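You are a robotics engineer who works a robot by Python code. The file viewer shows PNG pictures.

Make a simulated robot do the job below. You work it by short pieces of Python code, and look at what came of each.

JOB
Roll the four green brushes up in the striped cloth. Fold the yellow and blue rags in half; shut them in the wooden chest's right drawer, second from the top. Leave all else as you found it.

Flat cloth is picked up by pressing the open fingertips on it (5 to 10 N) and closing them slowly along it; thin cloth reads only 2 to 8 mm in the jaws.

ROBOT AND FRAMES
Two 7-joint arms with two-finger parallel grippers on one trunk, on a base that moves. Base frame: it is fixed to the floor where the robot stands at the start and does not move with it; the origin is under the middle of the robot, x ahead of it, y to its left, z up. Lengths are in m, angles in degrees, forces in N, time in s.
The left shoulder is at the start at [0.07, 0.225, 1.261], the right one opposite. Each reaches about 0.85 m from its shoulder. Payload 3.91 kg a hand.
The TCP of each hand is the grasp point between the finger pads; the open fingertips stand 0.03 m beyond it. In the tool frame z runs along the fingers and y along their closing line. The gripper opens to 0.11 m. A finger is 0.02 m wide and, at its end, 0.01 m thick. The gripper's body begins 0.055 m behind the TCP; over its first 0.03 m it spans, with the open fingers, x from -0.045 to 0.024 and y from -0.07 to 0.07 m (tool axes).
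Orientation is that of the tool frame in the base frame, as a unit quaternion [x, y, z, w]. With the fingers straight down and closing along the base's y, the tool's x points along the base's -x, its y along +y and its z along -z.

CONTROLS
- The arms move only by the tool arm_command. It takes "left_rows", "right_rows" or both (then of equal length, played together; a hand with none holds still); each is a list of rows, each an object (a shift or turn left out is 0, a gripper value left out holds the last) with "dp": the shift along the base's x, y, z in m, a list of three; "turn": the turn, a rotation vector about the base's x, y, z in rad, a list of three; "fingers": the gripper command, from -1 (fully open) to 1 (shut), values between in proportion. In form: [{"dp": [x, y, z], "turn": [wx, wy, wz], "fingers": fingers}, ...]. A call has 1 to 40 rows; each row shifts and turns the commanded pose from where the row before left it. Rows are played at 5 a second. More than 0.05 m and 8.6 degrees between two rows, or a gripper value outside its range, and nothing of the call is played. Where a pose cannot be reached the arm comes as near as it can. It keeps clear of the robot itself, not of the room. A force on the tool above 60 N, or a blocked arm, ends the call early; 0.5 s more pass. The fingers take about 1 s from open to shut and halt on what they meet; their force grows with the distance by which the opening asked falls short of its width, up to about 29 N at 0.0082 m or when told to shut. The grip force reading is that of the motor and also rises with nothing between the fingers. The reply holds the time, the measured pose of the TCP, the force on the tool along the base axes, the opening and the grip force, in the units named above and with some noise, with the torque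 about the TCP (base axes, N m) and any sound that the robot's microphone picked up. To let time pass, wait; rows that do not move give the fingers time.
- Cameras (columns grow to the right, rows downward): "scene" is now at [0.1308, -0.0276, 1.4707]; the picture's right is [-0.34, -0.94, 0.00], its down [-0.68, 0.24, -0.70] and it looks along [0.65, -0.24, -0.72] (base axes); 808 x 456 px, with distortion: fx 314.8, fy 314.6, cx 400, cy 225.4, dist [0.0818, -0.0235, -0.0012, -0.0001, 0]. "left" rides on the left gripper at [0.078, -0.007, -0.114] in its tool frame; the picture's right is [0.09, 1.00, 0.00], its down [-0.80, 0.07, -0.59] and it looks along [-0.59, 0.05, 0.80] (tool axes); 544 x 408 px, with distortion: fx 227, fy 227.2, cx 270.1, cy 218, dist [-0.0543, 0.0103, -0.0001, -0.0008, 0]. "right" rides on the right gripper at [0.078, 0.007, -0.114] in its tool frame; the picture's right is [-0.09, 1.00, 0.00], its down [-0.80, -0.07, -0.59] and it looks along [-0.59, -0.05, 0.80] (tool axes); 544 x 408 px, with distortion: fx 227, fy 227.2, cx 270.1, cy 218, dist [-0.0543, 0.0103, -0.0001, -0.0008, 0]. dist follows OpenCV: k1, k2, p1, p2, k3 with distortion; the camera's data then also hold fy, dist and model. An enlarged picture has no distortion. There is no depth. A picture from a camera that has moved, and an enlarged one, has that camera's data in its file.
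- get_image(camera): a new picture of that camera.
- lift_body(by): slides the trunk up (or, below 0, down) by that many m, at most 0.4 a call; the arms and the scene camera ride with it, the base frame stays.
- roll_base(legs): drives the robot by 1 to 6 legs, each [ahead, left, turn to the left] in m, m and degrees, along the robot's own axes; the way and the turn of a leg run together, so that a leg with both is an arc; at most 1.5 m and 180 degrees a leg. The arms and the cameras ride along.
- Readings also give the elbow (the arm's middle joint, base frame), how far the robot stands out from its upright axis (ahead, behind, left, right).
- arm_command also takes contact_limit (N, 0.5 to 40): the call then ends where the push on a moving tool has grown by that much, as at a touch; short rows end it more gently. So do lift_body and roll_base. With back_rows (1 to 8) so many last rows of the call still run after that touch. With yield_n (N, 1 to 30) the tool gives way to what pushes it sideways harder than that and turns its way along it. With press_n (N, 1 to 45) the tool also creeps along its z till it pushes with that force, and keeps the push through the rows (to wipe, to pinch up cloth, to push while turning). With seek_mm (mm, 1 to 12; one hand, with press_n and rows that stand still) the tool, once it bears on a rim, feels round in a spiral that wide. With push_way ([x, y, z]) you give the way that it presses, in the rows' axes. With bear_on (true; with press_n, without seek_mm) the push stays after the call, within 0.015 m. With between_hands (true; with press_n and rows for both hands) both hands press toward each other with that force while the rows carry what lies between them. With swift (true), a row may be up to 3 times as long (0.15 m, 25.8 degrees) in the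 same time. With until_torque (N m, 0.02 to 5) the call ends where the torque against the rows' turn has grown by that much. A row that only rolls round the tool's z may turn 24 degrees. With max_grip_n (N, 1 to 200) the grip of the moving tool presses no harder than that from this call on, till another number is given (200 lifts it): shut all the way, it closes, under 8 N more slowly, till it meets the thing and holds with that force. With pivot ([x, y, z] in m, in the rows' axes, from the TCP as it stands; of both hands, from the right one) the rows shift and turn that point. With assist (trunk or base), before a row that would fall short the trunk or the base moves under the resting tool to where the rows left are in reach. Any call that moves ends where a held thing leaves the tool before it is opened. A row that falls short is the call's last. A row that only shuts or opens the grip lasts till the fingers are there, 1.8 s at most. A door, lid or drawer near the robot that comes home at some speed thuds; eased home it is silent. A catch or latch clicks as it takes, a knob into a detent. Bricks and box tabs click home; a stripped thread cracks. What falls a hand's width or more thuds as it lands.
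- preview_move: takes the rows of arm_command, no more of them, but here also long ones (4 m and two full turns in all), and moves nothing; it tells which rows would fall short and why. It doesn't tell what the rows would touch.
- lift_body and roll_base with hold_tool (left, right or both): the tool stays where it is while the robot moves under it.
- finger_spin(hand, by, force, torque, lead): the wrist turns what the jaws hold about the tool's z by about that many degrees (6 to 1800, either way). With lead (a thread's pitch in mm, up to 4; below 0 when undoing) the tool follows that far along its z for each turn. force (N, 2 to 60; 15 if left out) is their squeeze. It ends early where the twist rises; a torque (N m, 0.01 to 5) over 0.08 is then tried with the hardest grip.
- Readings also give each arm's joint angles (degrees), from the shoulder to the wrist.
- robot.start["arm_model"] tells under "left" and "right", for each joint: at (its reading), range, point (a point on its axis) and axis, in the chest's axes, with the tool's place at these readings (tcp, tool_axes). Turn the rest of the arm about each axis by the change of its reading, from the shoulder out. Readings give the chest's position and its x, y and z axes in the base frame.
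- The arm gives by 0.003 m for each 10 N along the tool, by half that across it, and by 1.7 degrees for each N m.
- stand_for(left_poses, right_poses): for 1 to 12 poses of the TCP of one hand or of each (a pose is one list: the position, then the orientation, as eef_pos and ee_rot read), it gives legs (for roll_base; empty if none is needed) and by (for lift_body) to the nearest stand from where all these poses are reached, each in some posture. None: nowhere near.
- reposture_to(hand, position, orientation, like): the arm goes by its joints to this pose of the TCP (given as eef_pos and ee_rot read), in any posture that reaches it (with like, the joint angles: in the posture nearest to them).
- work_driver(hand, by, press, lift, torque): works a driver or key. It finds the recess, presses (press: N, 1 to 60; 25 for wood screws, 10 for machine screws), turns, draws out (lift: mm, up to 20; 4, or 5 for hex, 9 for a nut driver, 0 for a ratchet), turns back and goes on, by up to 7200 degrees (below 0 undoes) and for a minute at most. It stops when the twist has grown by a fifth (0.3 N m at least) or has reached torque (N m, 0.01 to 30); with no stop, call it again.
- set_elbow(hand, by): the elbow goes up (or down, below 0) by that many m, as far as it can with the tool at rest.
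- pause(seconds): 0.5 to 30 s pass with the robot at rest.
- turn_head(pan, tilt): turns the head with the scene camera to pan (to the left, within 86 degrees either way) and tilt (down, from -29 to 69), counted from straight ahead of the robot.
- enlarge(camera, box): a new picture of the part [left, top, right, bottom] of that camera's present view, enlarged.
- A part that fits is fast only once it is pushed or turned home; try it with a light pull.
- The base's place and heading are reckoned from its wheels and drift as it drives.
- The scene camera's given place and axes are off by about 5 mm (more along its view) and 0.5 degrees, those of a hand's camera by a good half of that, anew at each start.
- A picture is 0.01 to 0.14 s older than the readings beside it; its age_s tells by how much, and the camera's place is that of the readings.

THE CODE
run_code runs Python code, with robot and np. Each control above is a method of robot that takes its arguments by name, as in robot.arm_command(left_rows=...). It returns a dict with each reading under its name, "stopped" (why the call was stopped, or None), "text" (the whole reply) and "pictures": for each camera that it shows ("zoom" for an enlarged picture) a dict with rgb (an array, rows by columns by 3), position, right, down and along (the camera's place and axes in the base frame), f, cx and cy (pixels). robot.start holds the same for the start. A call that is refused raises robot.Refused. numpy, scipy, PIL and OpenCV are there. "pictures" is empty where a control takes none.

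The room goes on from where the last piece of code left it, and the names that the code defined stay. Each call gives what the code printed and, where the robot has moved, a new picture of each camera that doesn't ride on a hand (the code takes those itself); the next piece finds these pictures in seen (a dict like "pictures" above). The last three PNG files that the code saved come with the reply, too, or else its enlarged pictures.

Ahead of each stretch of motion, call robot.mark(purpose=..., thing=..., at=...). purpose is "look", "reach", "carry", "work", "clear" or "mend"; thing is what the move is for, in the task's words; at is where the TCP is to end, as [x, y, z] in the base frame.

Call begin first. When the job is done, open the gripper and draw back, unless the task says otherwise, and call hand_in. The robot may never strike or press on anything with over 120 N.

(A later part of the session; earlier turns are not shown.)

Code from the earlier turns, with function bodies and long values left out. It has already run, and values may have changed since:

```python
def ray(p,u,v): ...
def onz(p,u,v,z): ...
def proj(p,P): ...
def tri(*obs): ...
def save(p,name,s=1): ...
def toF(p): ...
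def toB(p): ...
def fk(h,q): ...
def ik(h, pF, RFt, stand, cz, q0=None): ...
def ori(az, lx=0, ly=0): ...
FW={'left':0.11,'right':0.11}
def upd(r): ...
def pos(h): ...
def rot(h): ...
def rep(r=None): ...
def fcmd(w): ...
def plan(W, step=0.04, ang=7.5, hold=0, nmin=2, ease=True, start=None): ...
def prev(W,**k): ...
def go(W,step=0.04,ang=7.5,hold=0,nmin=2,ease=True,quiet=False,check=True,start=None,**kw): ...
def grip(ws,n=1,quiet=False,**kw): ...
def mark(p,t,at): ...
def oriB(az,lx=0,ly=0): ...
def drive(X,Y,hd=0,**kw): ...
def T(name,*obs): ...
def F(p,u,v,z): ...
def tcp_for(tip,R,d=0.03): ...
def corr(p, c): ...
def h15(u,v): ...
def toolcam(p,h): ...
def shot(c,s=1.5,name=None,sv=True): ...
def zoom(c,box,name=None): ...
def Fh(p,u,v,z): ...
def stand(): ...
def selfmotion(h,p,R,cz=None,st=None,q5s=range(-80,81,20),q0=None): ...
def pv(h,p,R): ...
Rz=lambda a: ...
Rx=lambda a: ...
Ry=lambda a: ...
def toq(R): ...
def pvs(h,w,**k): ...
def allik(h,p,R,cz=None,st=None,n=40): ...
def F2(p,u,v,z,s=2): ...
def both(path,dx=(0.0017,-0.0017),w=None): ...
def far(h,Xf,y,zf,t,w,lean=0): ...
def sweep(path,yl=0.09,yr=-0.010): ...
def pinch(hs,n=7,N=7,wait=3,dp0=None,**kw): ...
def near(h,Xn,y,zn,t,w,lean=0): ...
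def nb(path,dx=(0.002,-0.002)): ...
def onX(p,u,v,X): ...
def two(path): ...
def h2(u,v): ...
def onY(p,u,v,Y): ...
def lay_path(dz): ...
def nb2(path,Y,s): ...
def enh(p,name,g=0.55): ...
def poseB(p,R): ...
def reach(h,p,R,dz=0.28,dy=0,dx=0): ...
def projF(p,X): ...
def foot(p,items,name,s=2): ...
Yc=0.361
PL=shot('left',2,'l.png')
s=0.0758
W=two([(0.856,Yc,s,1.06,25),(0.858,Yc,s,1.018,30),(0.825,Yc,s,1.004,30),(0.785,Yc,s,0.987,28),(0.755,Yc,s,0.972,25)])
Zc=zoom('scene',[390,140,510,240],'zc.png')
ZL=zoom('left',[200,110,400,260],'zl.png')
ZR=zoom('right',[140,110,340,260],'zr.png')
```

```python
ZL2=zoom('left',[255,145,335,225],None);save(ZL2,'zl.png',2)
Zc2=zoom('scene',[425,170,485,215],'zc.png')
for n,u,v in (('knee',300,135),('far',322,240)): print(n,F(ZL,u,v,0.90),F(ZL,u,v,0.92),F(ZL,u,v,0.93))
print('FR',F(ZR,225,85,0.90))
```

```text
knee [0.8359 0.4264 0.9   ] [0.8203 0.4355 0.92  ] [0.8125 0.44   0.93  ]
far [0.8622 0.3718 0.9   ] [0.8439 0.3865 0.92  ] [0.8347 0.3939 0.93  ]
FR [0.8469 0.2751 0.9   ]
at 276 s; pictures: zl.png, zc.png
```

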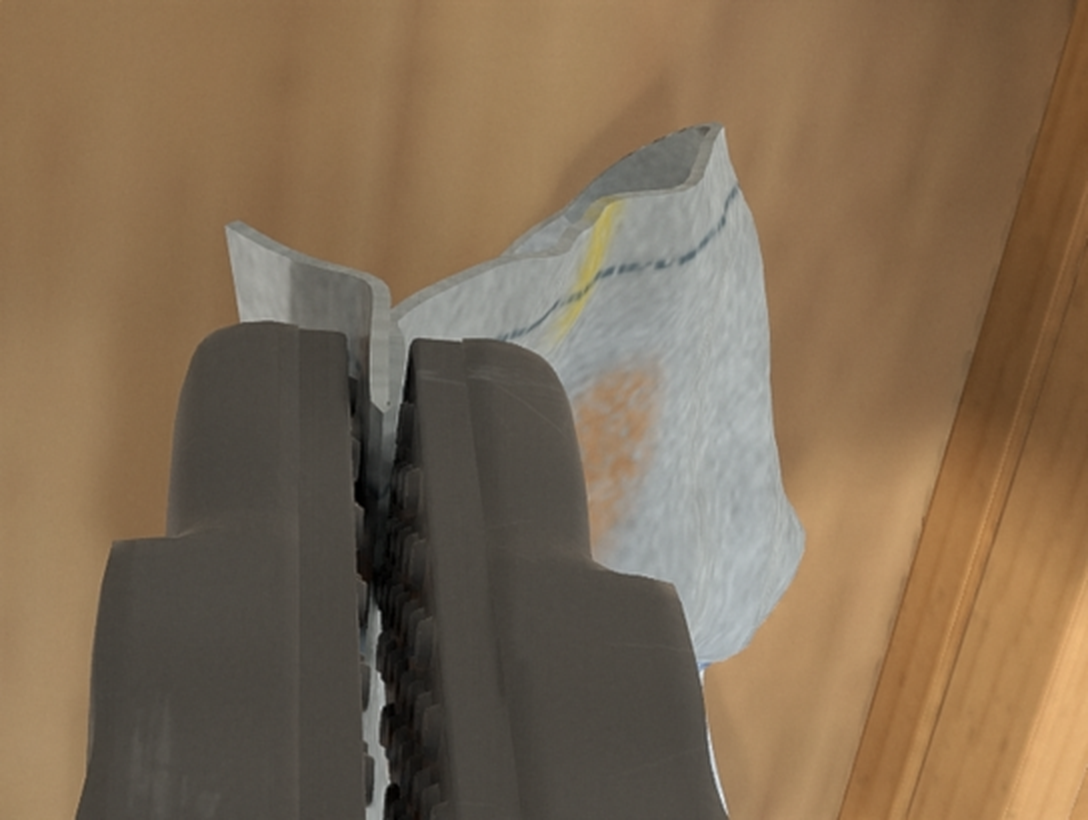

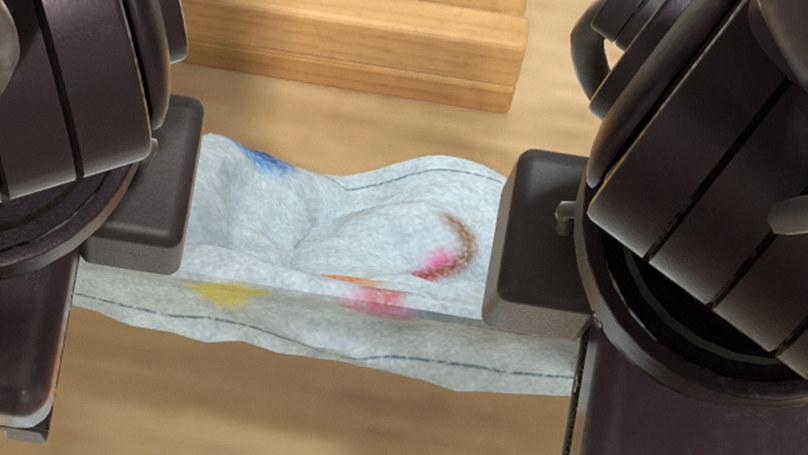

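```python
E1=zoom('left',[305,120,425,260],None);save(E1,'e1.png',2)
E2=zoom('right',[120,140,240,260],None);save(E2,'e2.png',2)
E3=zoom('scene',[425,110,490,185],'e3.png')
```

```text
at 276 s; pictures: e1.png, e2.png, e3.png
```

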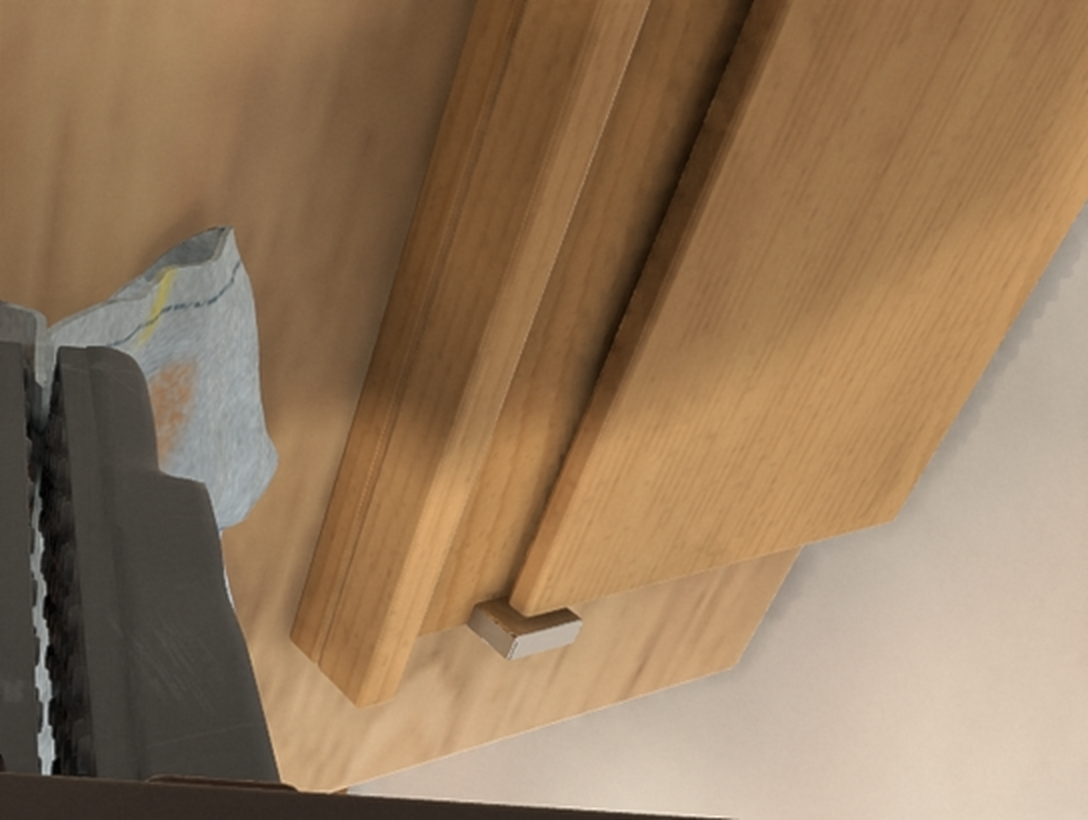

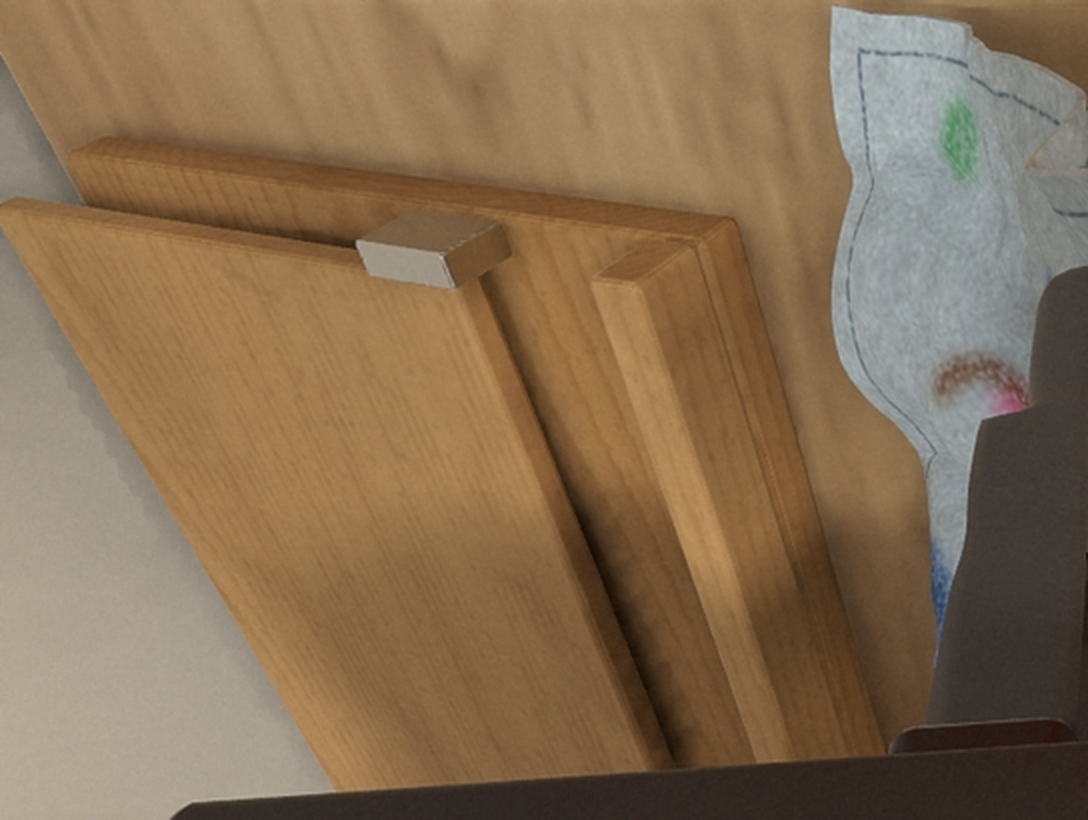

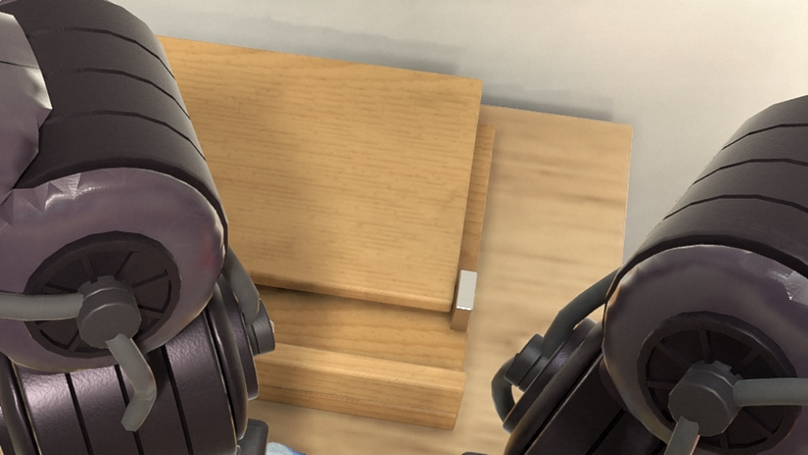

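```python
T('bar top front',(E1,*h2(358,706)),(E2,*h2(636,283)))
T('bar top back',(E1,*h2(394,699)),(E2,*h2(592,279)))
T('plate bottom front',(E1,*h2(290,636)),(E2,*h2(735,218)),(E3,453,429))
T('plate top front',(E1,*h2(318,665)),(E2,*h2(697,243)))
T('bracket top front',(E1,*h2(513,637)),(E2,*h2(455,288)))
T('board back',(E1,*h2(897,519)),(E3,482,79))
T('board front',(E1,*h2(527,615)),(E3,451,302))
print(pos('left'),pos('right'))
```

```text
bar top front [0.8812 0.3156 0.9284] [0.001, 0.001]
bar top back [0.8912 0.3158 0.9292] [0.0013, 0.0013]
plate bottom front [0.8816 0.3161 0.9011] [0.0003, 0.0017, 0.0015]
plate top front [0.8809 0.3157 0.9123] [0.0012, 0.0012]
bracket top front [0.9298 0.3235 0.9271] [0.0005, 0.0005]
board back [1.0854 0.3279 0.9253] [0.0, 0.0]
board front [0.9367 0.327  0.9248] [0.0005, 0.0005]
[0.7425 0.4381 0.9989] [0.7427 0.2836 0.9996]
at 276 s; pictures: none, as the robot has not moved
```

```python
s=0.0765
W=two([(0.81,0.366,s,1.05,25),(0.88,0.38,s,1.085,30),(0.955,0.39,s,1.075,35),(0.96,0.39,s,1.045,35),(0.925,0.387,s,1.015,33),(0.875,0.38,s,1.002,30),(0.825,0.372,s,1.0,27)])
mark('mend',"blue rag's tucked corner",W['left'][-1][0])
r=go(W,step=[0.04,0.04,0.035,0.02,0.025,0.025,0.02])
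Zc=zoom('scene',[390,120,510,220],'zc.png')
ZL=zoom('left',[230,120,390,240],None);save(ZL,'zl.png',2);ZR=zoom('right',[140,110,340,260],'zr.png')
```

```text
left F [0.8117 0.4496 1.0261] z [ 0.45 -0.   -0.89] f [ 0.3 -3.7  0.3] w 0.0028 g 5.5 q [86.5, 18.1, -114.5, 73.3, -49.2, -18.6, 54.9]
right F [0.8107 0.2951 1.0263] z [ 0.46 -0.01 -0.89] f [-0.3  4.1 -4.9] w 0.0024 g 12.3 q [85.4, 15.3, -112.9, 71.4, -50.7, -19.9, 55.3]
t 279.4 base [0.1805 0.3642] 0.0 cz 1.418
   left joints allow a turn about the tool's z of: [250.0, -270.0] | right joints allow a turn about the tool's z of: [270.0, -250.0]
at 280 s; pictures: scene, zc.png, zl.png, zr.png
```

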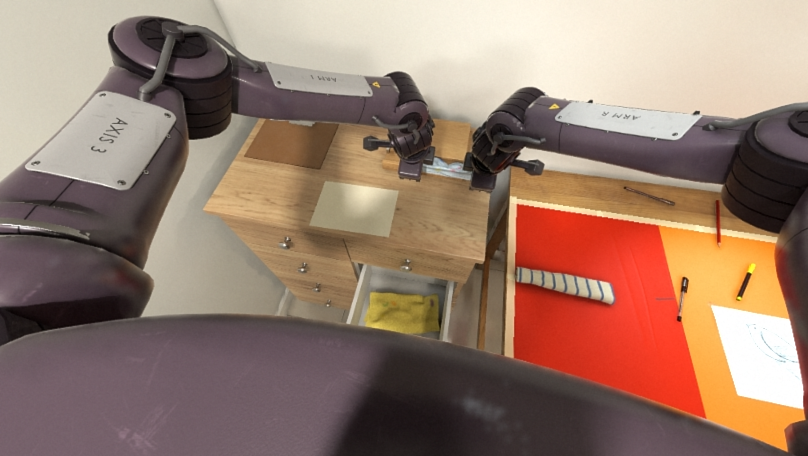

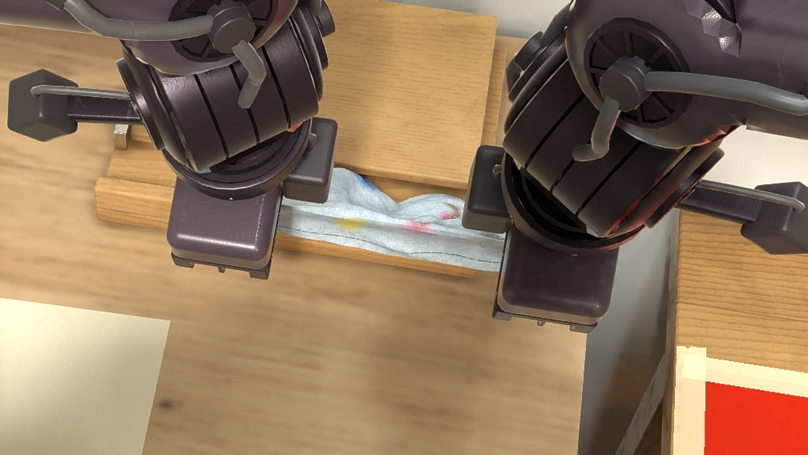

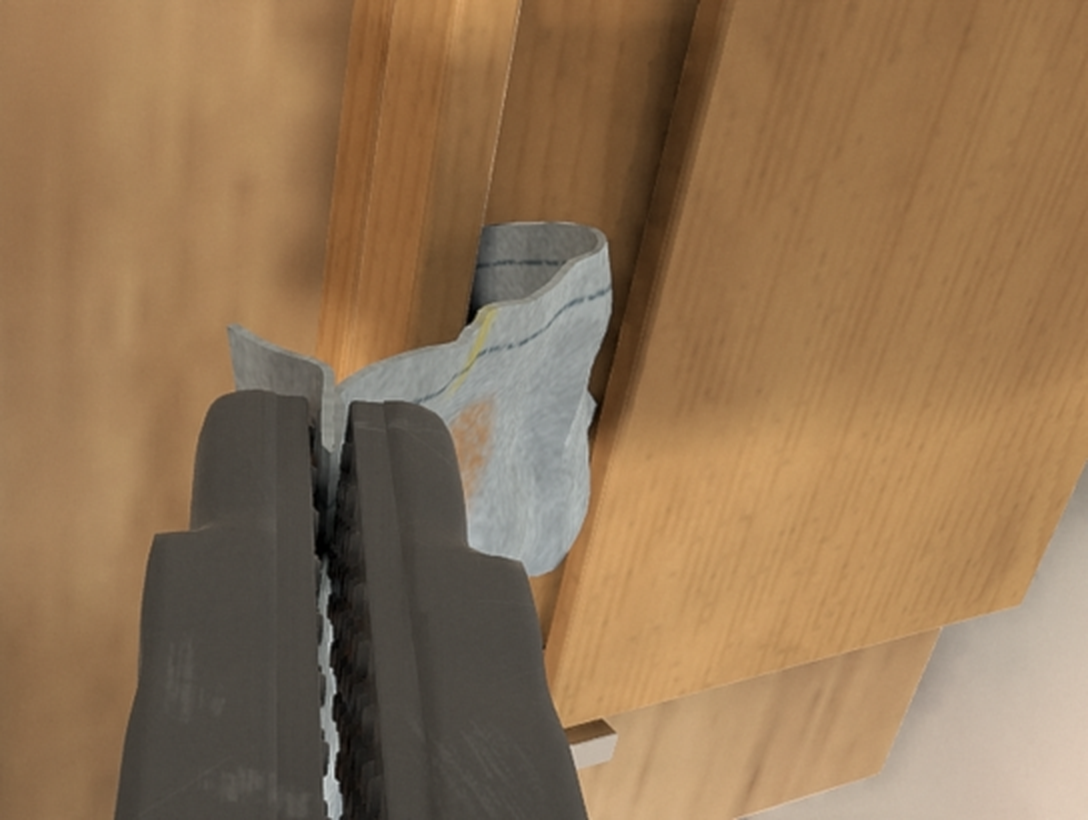

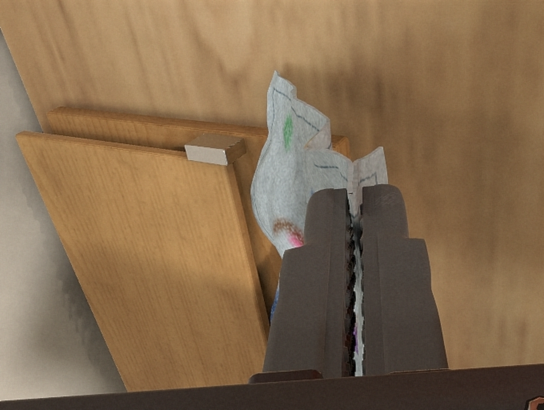

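```python
s=0.0775
W=two([(0.795,0.367,s,0.99,24),(0.765,0.364,s,0.968,18)])
mark('work','blue rag, laying it flat',W['left'][-1][0])
r=go(W,step=[0.015,0.015])
Zc=zoom('scene',[390,140,510,240],'zc.png')
ZL=zoom('left',[230,120,390,240],None);save(ZL,'zl.png',2);ZR=zoom('right',[140,110,340,260],'zr.png')
```

```text
left F [0.7552 0.4409 0.997 ] z [ 0.31  0.   -0.95] f [ 0.8 -4.3  1.1] w 0.0028 g 5.3 q [84.3, 17.8, -114.1, 76.7, -54.6, -15.4, 59.1]
right F [0.7559 0.2863 0.9968] z [ 0.31  0.   -0.95] f [0.1 3.  0.3] w 0.0024 g 12.3 q [83.3, 18.2, -112.6, 76.5, -54.5, -16.3, 58.0]
t 281.1 base [0.1805 0.3642] 0.0 cz 1.4181
   left joints allow a turn about the tool's z of: [250.0, -280.0] | right joints allow a turn about the tool's z of: [280.0, -250.0]
at 281 s; pictures: scene, zc.png, zl.png, zr.png
```

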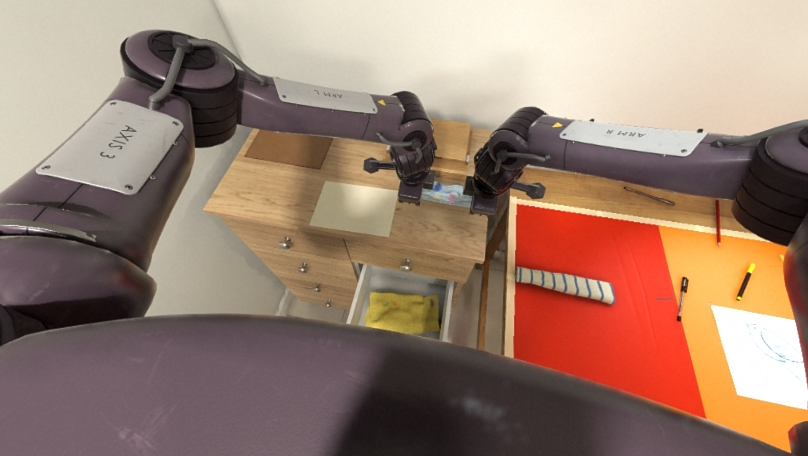

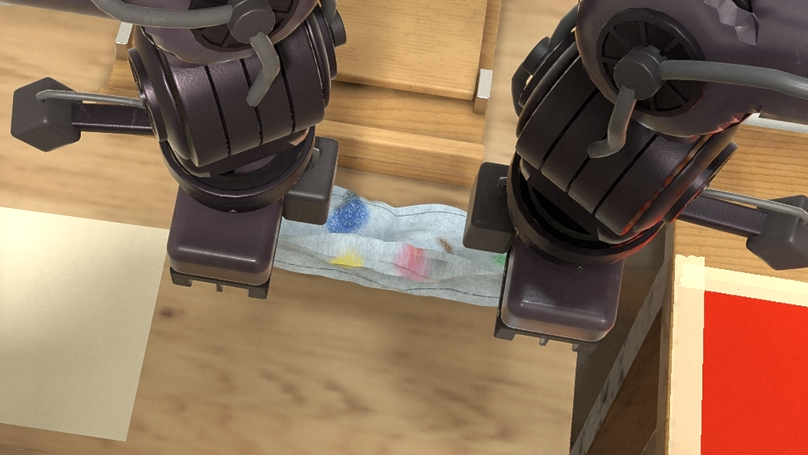

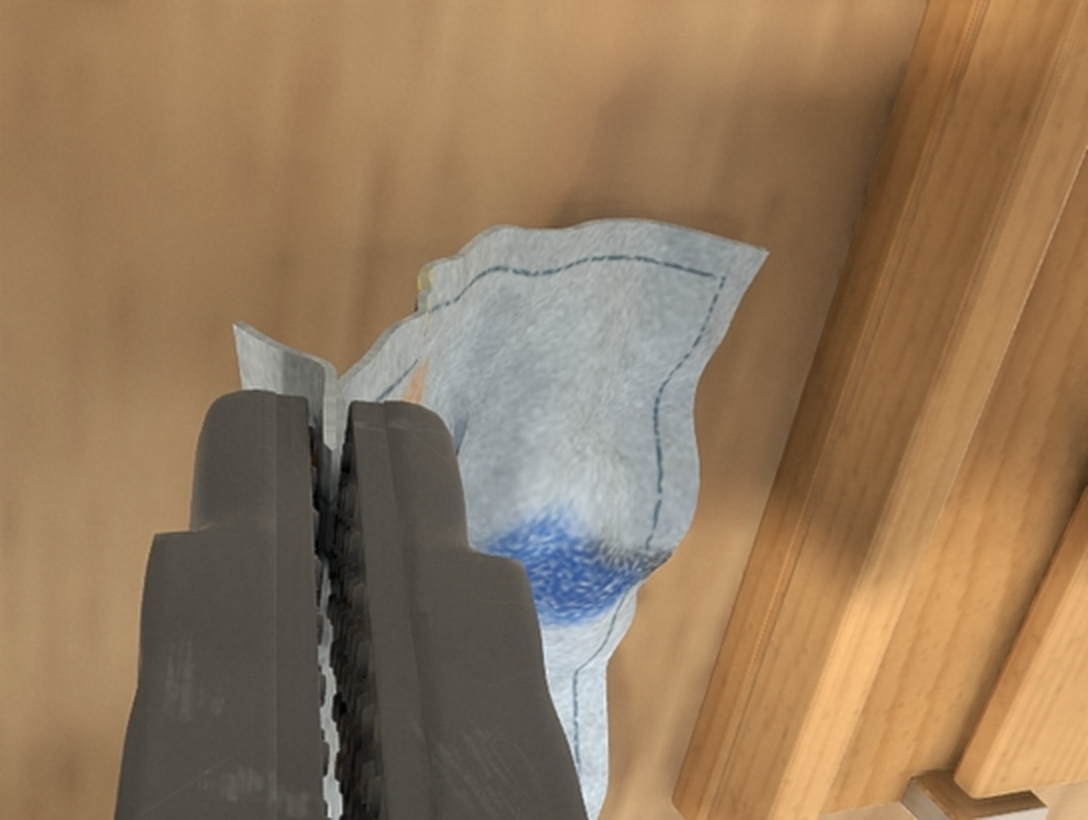

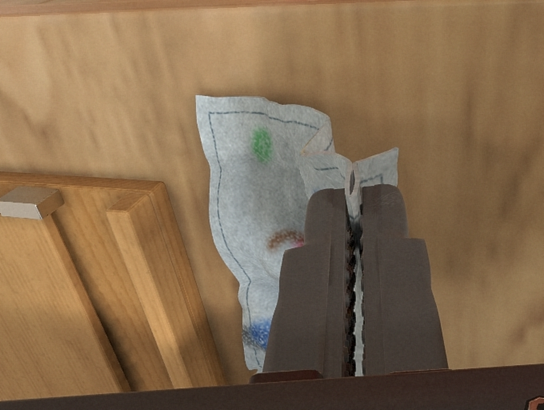

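```python
print('FL',F2(ZL,768,251,0.90),'far mid',F2(ZL,608,680,0.90),'L',F2(ZL,500,228,0.90))
print('FR',F(ZR,196,95,0.90),'R',F(ZR,320,108,0.90))
for n,p,u,v in (('pap',PL,0,0),): pass
PL=shot('left',2,'l.png')
```

```text
FL [0.8659 0.4353 0.9   ] far mid [0.8585 0.3498 0.9   ] L [0.8172 0.4403 0.9   ]
FR [0.8522 0.2773 0.9   ] R [0.8005 0.2819 0.9   ]
at 281 s; pictures: l.png
```

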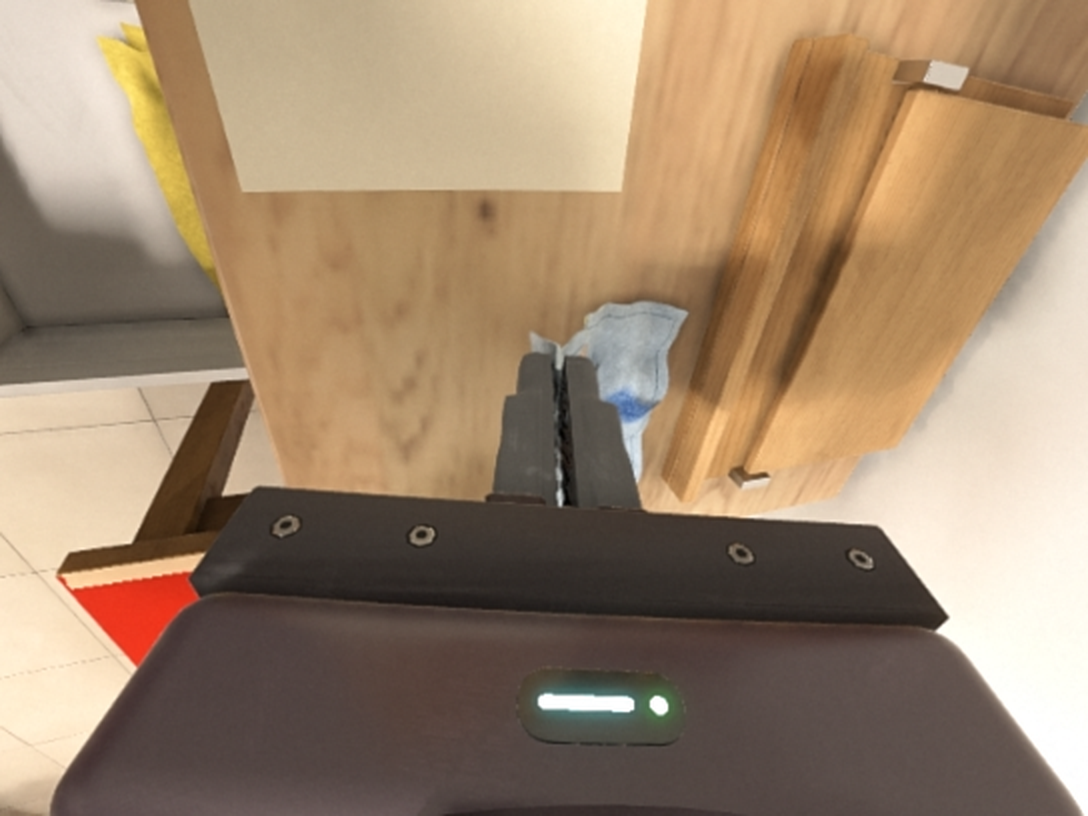

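```python
s=0.0772
W=two([(0.735,0.362,s,0.94,8),(0.714,0.361,s,0.912,0),(0.711,0.361,s,0.9055,0)])
mark('work','blue rag, laying it flat',W['left'][-1][0])
r=go(W,step=[0.025,0.02,0.008])
rows={}
n=7
for h in ('left','right'):
    rows[h+'_rows']=[{'dp':[0,0,0]}]*2+[{'dp':toB([0,0,0]).tolist(),'fingers':fcmd(0.008)}]+[{'dp':toB([-0.02/n,0,0]).tolist(),'fingers':fcmd(0.008+0.035*(i+1)/n)} for i in range(n)]+[{'dp':[0,0,0]}]
    FW[h]=0.043
mark('clear','blue rag',pos('left')+[-0.02,0,0])
r=upd(robot.arm_command(**rows,press_n=4));rep(r)
ZL=zoom('left',[190,120,420,292],None);save(ZL,'zl.png',1.5);ZR=zoom('right',[130,120,360,292],None);save(ZR,'zr.png',1.5)
```

```text
left F [0.7114 0.4382 0.9357] z [ 0.01  0.   -1.  ] f [ 1.  -2.1  2.3] w 0.0028 g 5.8 q [76.7, 10.7, -113.7, 61.2, -60.6, 0.0, 53.3]
right F [0.7111 0.2841 0.9355] z [-0. -0. -1.] f [ 1.8  3.1 -2.1] w 0.0024 g 12.0 q [76.8, 10.7, -114.0, 60.8, -60.8, 0.7, 52.9]
t 282.5 base [0.1805 0.3642] 0.0 cz 1.4181
   left joints allow a turn about the tool's z of: [250.0, -270.0] | right joints allow a turn about the tool's z of: [270.0, -240.0]
left F [0.6919 0.4399 0.9319] z [ 0.  0. -1.] f [1.2 0.3 3.4] w 0.043 g 0.0 q [76.2, 13.2, -113.3, 66.5, -60.4, -2.7, 55.5]
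right F [0.6932 0.2827 0.9322] z [ 0.01 -0.01 -1.  ] f [1.4 0.  4.1] w 0.0427 g 0.5 q [76.4, 13.3, -113.5, 66.4, -60.4, -2.6, 54.9]
t 285.4 base [0.1805 0.3642] 0.0 cz 1.4181
   left joints allow a turn about the tool's z of: [250.0, -280.0] | right joints allow a turn about the tool's z of: [280.0, -250.0]
at 285 s; pictures: scene, zl.png, zr.png
```

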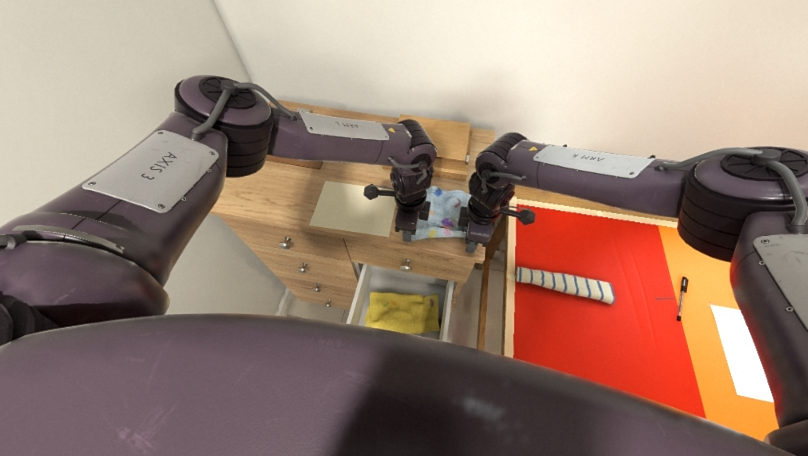

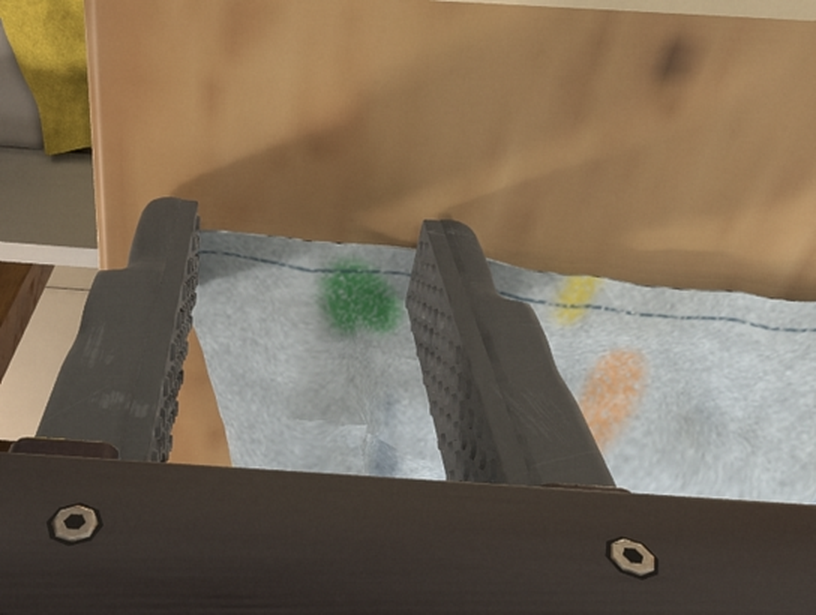

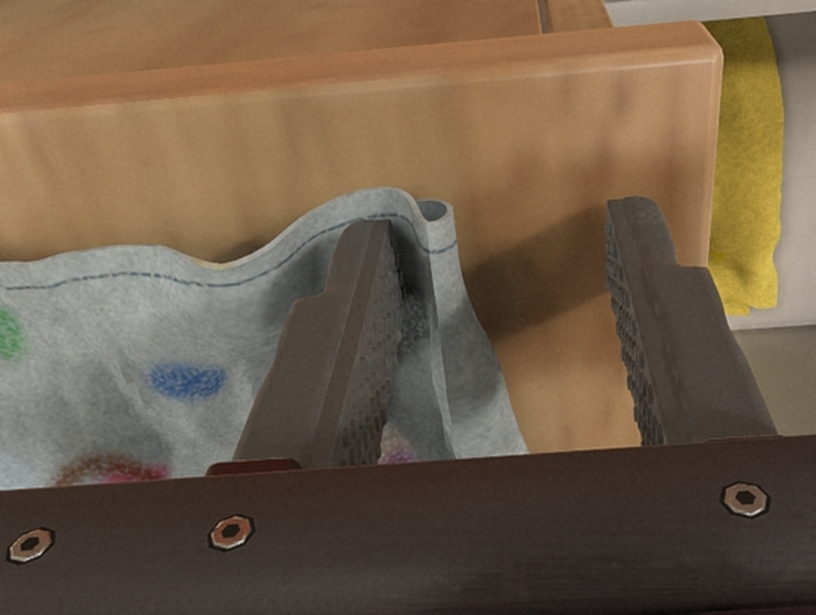

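```python
ZR2=zoom('right',[215,160,295,250],None);save(ZR2,'zr.png',2)
Zc=zoom('scene',[405,180,495,260],'zc.png')
```

```text
at 285 s; pictures: zr.png, zc.png
```

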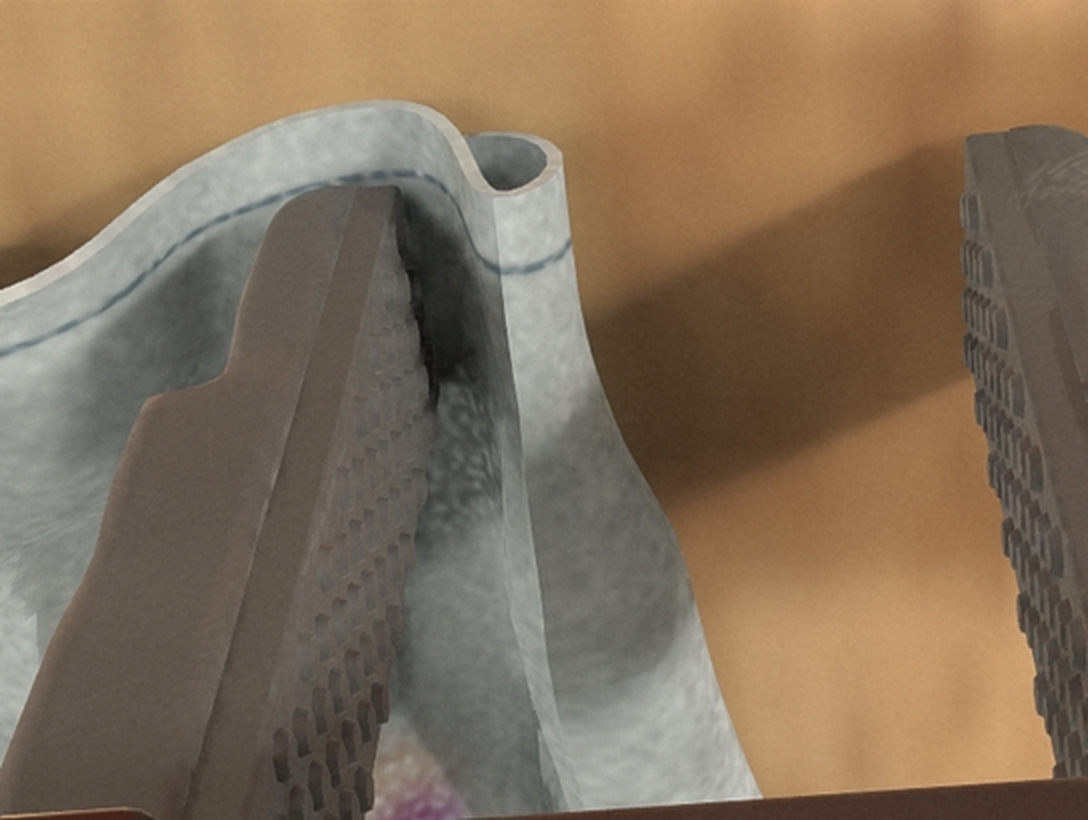

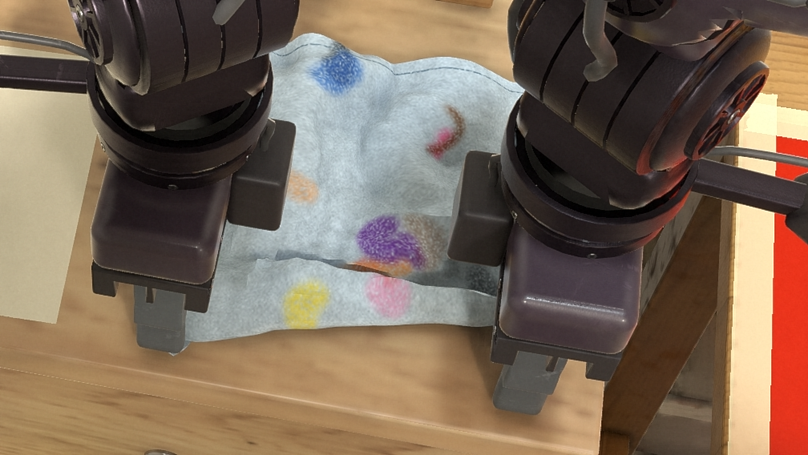

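```python
W=two([(0.694,0.361,0.0785,0.916,0,0.043),(0.72,0.361,0.073,0.935,0,0.043),(0.755,0.36,0.066,0.935,0,0.043)])
mark('reach',"blue rag's middle line",W['left'][-1][0])
r=go(W,step=[0.015,0.025,0.025])
ZL=zoom('left',[130,110,420,290],None);save(ZL,'zl.png',2);ZR=zoom('right',[130,110,420,290],None);save(ZR,'zr.png',2)
Zc=zoom('scene',[405,175,495,255],'zc.png')
```

```text
left F [0.7537 0.4267 0.9631] z [-0.  0. -1.] f [ 0.2  0.5 -1. ] w 0.043 g 0.1 q [78.3, 3.4, -113.0, 47.1, -64.7, 6.8, 47.5]
right F [0.7526 0.2925 0.9608] z [-0.01 -0.   -1.  ] f [ 0.8  1.3 -2.5] w 0.0427 g 0.1 q [78.2, 4.1, -113.2, 47.3, -64.5, 7.2, 46.8]
t 287.6 base [0.1805 0.3642] 0.0 cz 1.4181
   left joints allow a turn about the tool's z of: [240.0, -260.0] | right joints allow a turn about the tool's z of: [270.0, -240.0]
at 288 s; pictures: scene, zl.png, zr.png, zc.png
```

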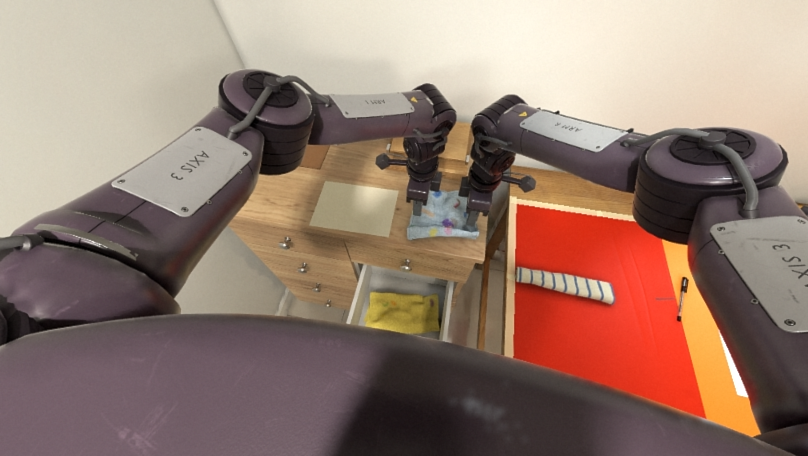

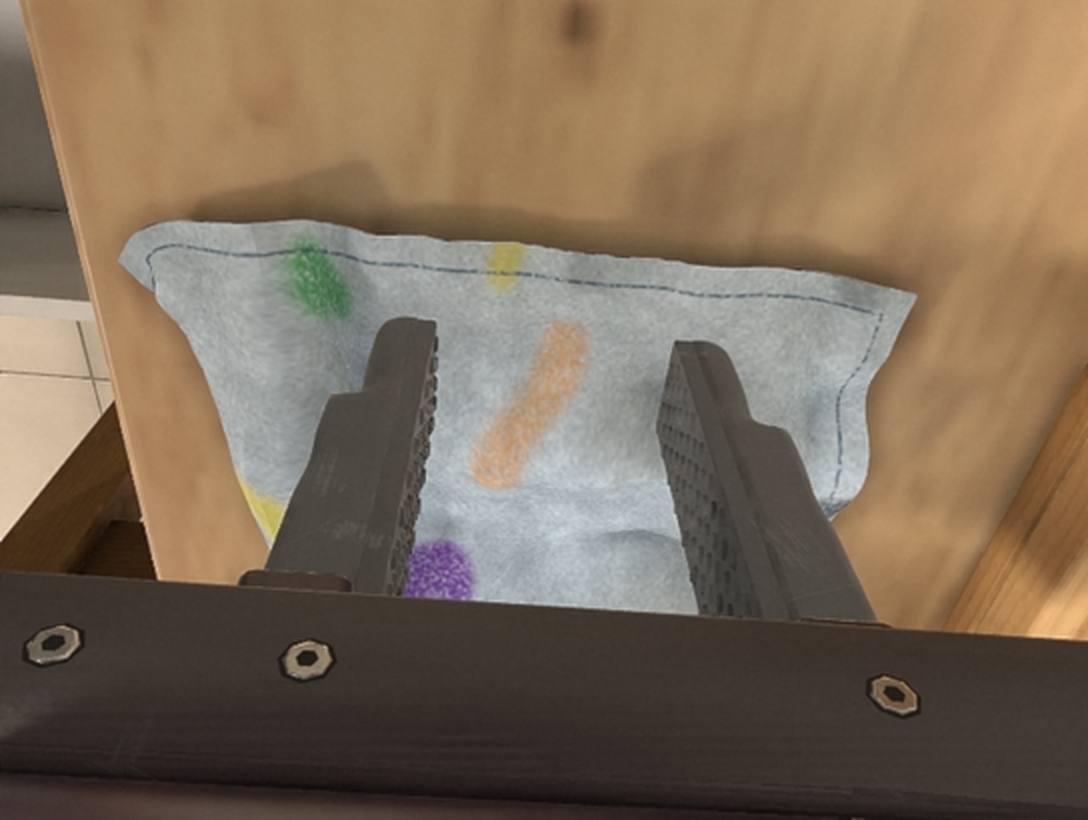

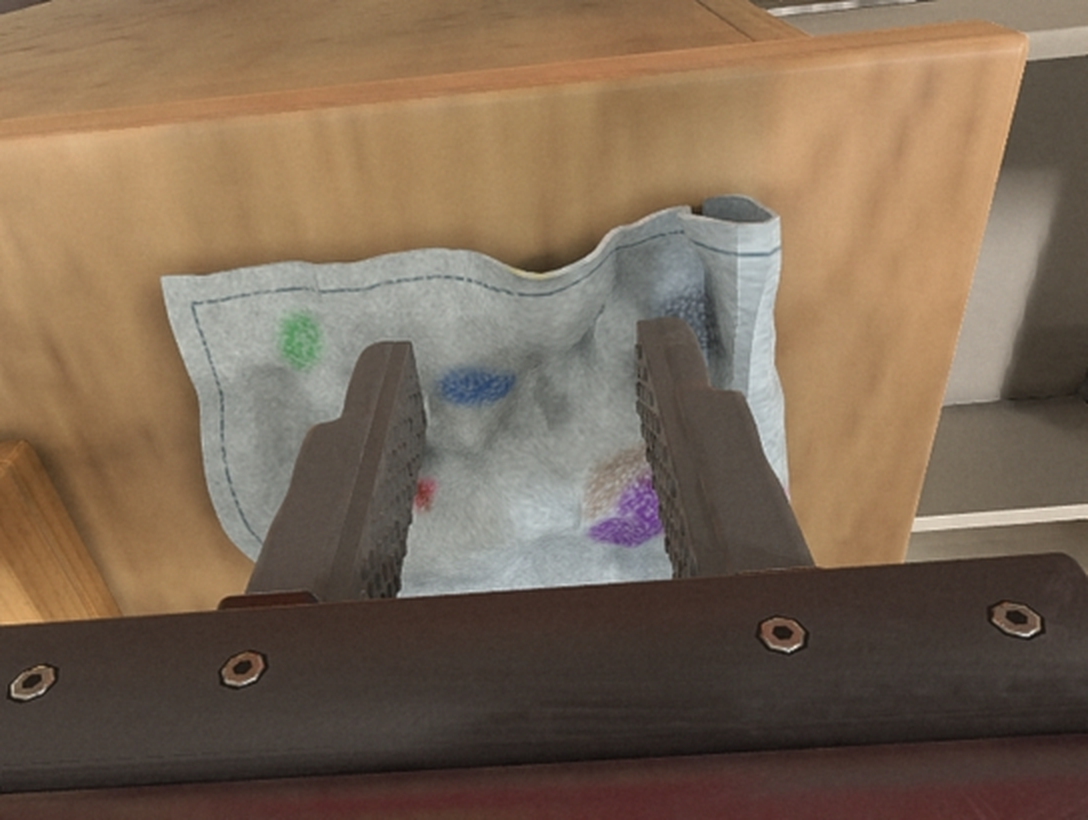

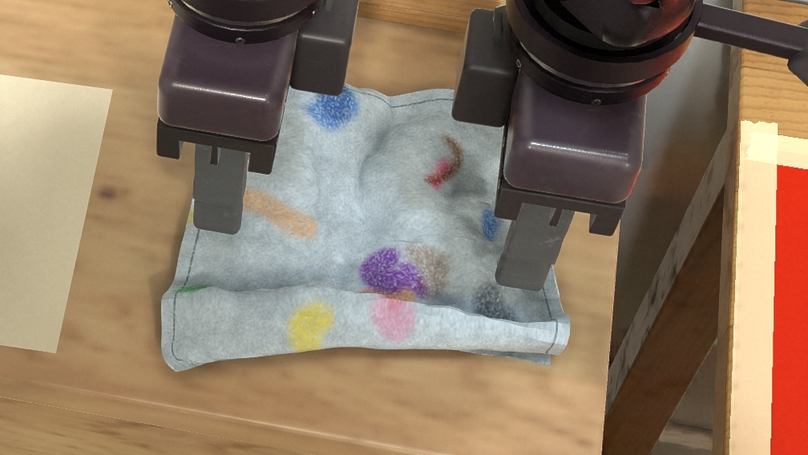

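```python
a=T('NL',(ZL,*h2(120,258)),(Zc,176,371))
b=T('hump',(ZL,*h2(300,221)),(Zc,164,293))
y=T('yelL',(ZL,*h2(508,244)),(Zc,189,217))
for z in (0.900,0.906): print(z,'FL',F2(ZL,915,295,z),'L2',F2(ZL,800,270,z),'yel',F2(ZL,508,244,z),'FR',F2(ZR,162,277,z),'R2',F2(ZR,440,249,z),'yelR',F2(ZR,535,274,z),'R3',F2(ZR,612,232,z),'R4',F2(ZR,685,207,z))
T('apexR',(ZR,*h2(738,222)),(Zc,570,316))
T('noseR',(ZR,*h2(779,217)),(Zc,564,354))
T('underR',(ZR,*h2(735,196)),(Zc,549,365))
T('blue',(ZR,*h2(476,386)),(Zc,491,224))
T('orange end',(ZL,*h2(497,478)),(Zc,312,231))
T('purple',(ZL,*h2(440,575)),(Zc,380,268))
```

```text
NL [0.6641 0.4318 0.9095] [0.0002, 0.0002]
hump [0.7016 0.4439 0.9101] [0.0005, 0.0005]
yelL [0.7438 0.4416 0.9084] [0.0004, 0.0004]
0.9 FL [0.8346 0.4355 0.9   ] L2 [0.8075 0.4388 0.9   ] yel [0.7436 0.4388 0.9   ] FR [0.8318 0.2775 0.9   ] R2 [0.7692 0.2773 0.9   ] yelR [0.7489 0.2851 0.9   ] R3 [0.7314 0.2772 0.9   ] R4 [0.7156 0.2733 0.9   ]
0.906 FL [0.8314 0.4379 0.906 ] L2 [0.8053 0.4411 0.906 ] yel [0.7436 0.441  0.906 ] FR [0.829  0.2752 0.906 ] R2 [0.7684 0.275  0.906 ] yelR [0.7488 0.2826 0.906 ] R3 [0.7319 0.275  0.906 ] R4 [0.7167 0.2712 0.906 ]
apexR [0.7128 0.2676 0.9318] [0.002, 0.002]
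noseR [0.7013 0.269  0.9215] [0.0006, 0.0006]
underR [0.7054 0.2714 0.9017] [0.0001, 0.0001]
blue [0.7649 0.3052 0.9137] [0.0007, 0.0007]
orange end [0.7456 0.3849 0.9122] [0.0004, 0.0004]
purple [0.7327 0.3519 0.9122] [0.0002, 0.0002]
at 288 s; pictures: none, as the robot has not moved
```

```python
RL=ori(90,0,-1);RR=ori(270,0,1)
W={'left':[(tcp_for([0.747,0.425,0.92],RL),RL,0.038),(tcp_for([0.7455,0.4245,0.9035],RL),RL,0.038)],
   'right':[(tcp_for([0.750,0.295,0.92],RR),RR,0.038),(tcp_for([0.748,0.296,0.9035],RR),RR,0.038)]}
mark('reach',"blue rag's middle line",W['left'][-1][0])
r=go(W,step=[0.015,0.012])
mark('work',"blue rag's middle line",pos('left'))
r=pinch(['left','right'],n=9,N=9,wait=3)
ZL=zoom('left',[130,110,420,290],None);save(ZL,'zl.png',1.5);ZR=zoom('right',[130,110,420,290],None);save(ZR,'zr.png',1.5)
Zc=zoom('scene',[405,175,495,255],'zc.png')
```

```text
left F [0.7452 0.4247 0.9339] z [ 0.   -0.02 -1.  ] f [-0.1  0.6  0.4] w 0.0381 g 0.0 q [74.9, 3.7, -113.0, 46.4, -61.1, 5.3, 47.3]
right F [0.7474 0.2965 0.9336] z [-0.    0.01 -1.  ] f [ 1.9 -0.1 -1.9] w 0.0374 g 0.1 q [74.9, 3.1, -113.7, 45.0, -61.4, 6.0, 46.6]
t 289.0 base [0.1805 0.3642] 0.0 cz 1.4181
   left joints allow a turn about the tool's z of: [240.0, -250.0] | right joints allow a turn about the tool's z of: [250.0, -240.0]
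left F [0.7453 0.4239 0.9316] z [ 0.   -0.01 -1.  ] f [0.2 0.6 8.6] w 0.0077 g 16.5 q [74.4, 2.3, -113.6, 44.0, -61.1, 5.8, 46.5]
right F [0.7485 0.2967 0.9317] z [ 0.    0.01 -1.  ] f [-1.6 -0.8  8.7] w 0.0028 g 6.4 q [74.4, 2.4, -113.8, 43.2, -60.9, 6.5, 45.8]
t 297.3 base [0.1805 0.3642] 0.0 cz 1.4181
   left joints allow a turn about the tool's z of: [240.0, -250.0] | right joints allow a turn about the tool's z of: [250.0, -240.0]
at 297 s; pictures: scene, zl.png, zr.png, zc.png
```

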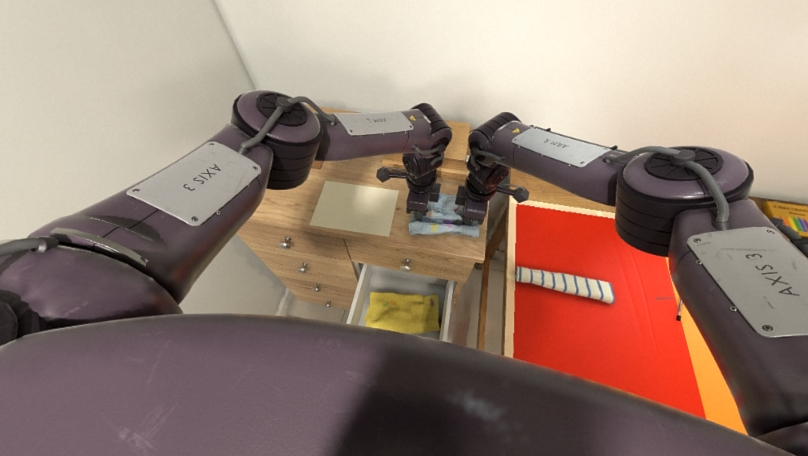

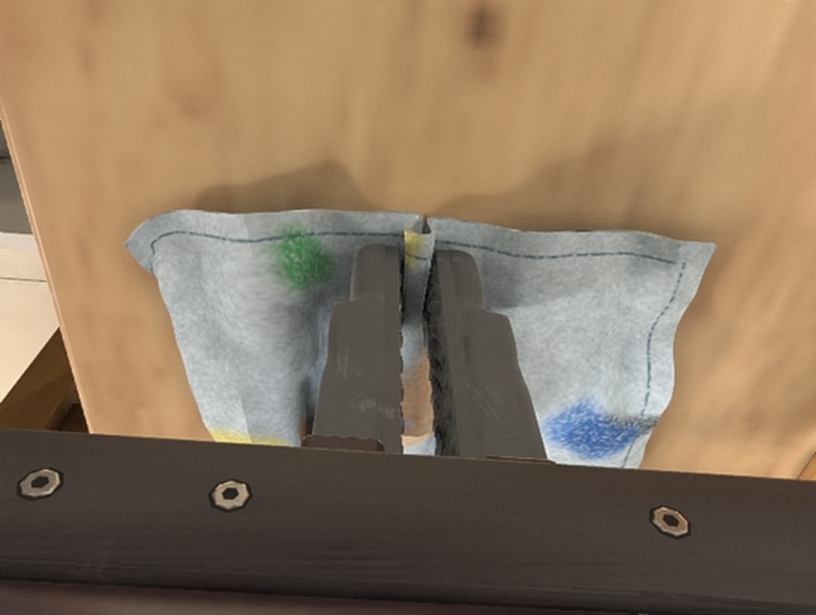

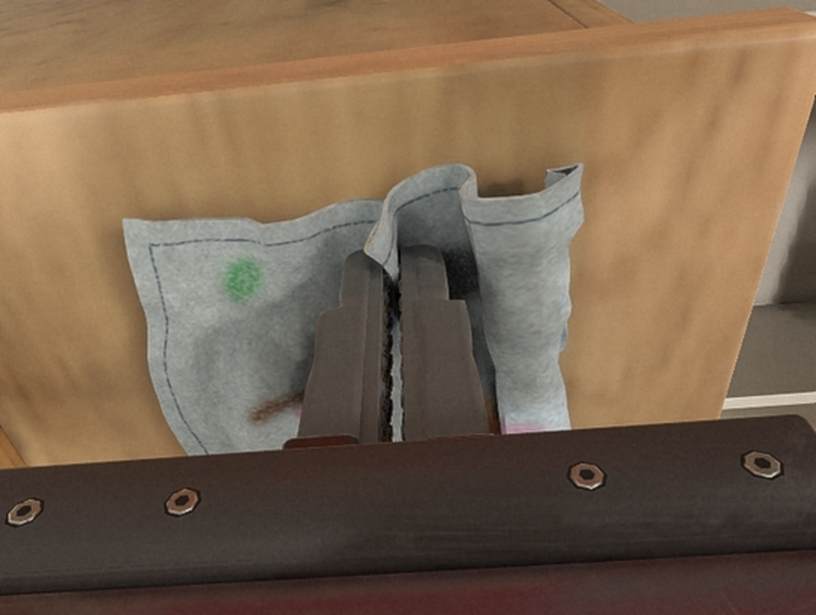

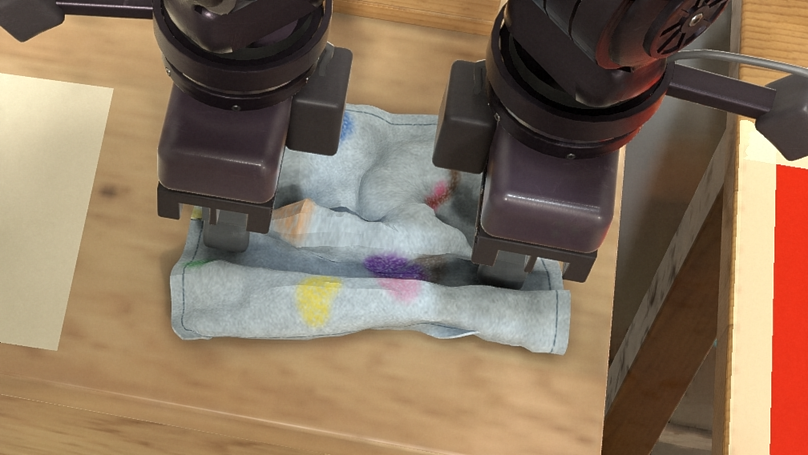

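```python
W=two([(0.757,0.3603,0.0645,0.918,0),(0.778,0.3603,0.067,0.95,0),(0.772,0.3603,0.069,1.0,0)])
mark('carry','blue rag, folded in half',W['left'][-1][0])
r=go(W,step=[0.015,0.02,0.025])
ZL=zoom('left',[170,110,390,275],None);save(ZL,'zl.png',1.5);ZR=zoom('right',[160,110,380,275],None);save(ZR,'zr.png',1.5)
Zc=zoom('scene',[405,155,495,235],'zc.png')
```

```text
left F [0.773  0.4294 1.0261] z [-0.   -0.01 -1.  ] f [-0.8 -1.4 -0.8] w 0.0073 g 15.1 q [84.2, 5.5, -108.8, 49.5, -70.9, 7.9, 47.0]
right F [0.7714 0.291  1.0255] z [ 0.  0. -1.] f [ 0.6  1.2 -2. ] w 0.0024 g 5.4 q [84.3, 6.4, -109.0, 50.9, -70.6, 7.6, 46.6]
t 299.2 base [0.1805 0.3642] 0.0 cz 1.418
   left joints allow a turn about the tool's z of: [240.0, -140.0] | right joints allow a turn about the tool's z of: [140.0, -240.0]
at 300 s; pictures: scene, zl.png, zr.png, zc.png
```

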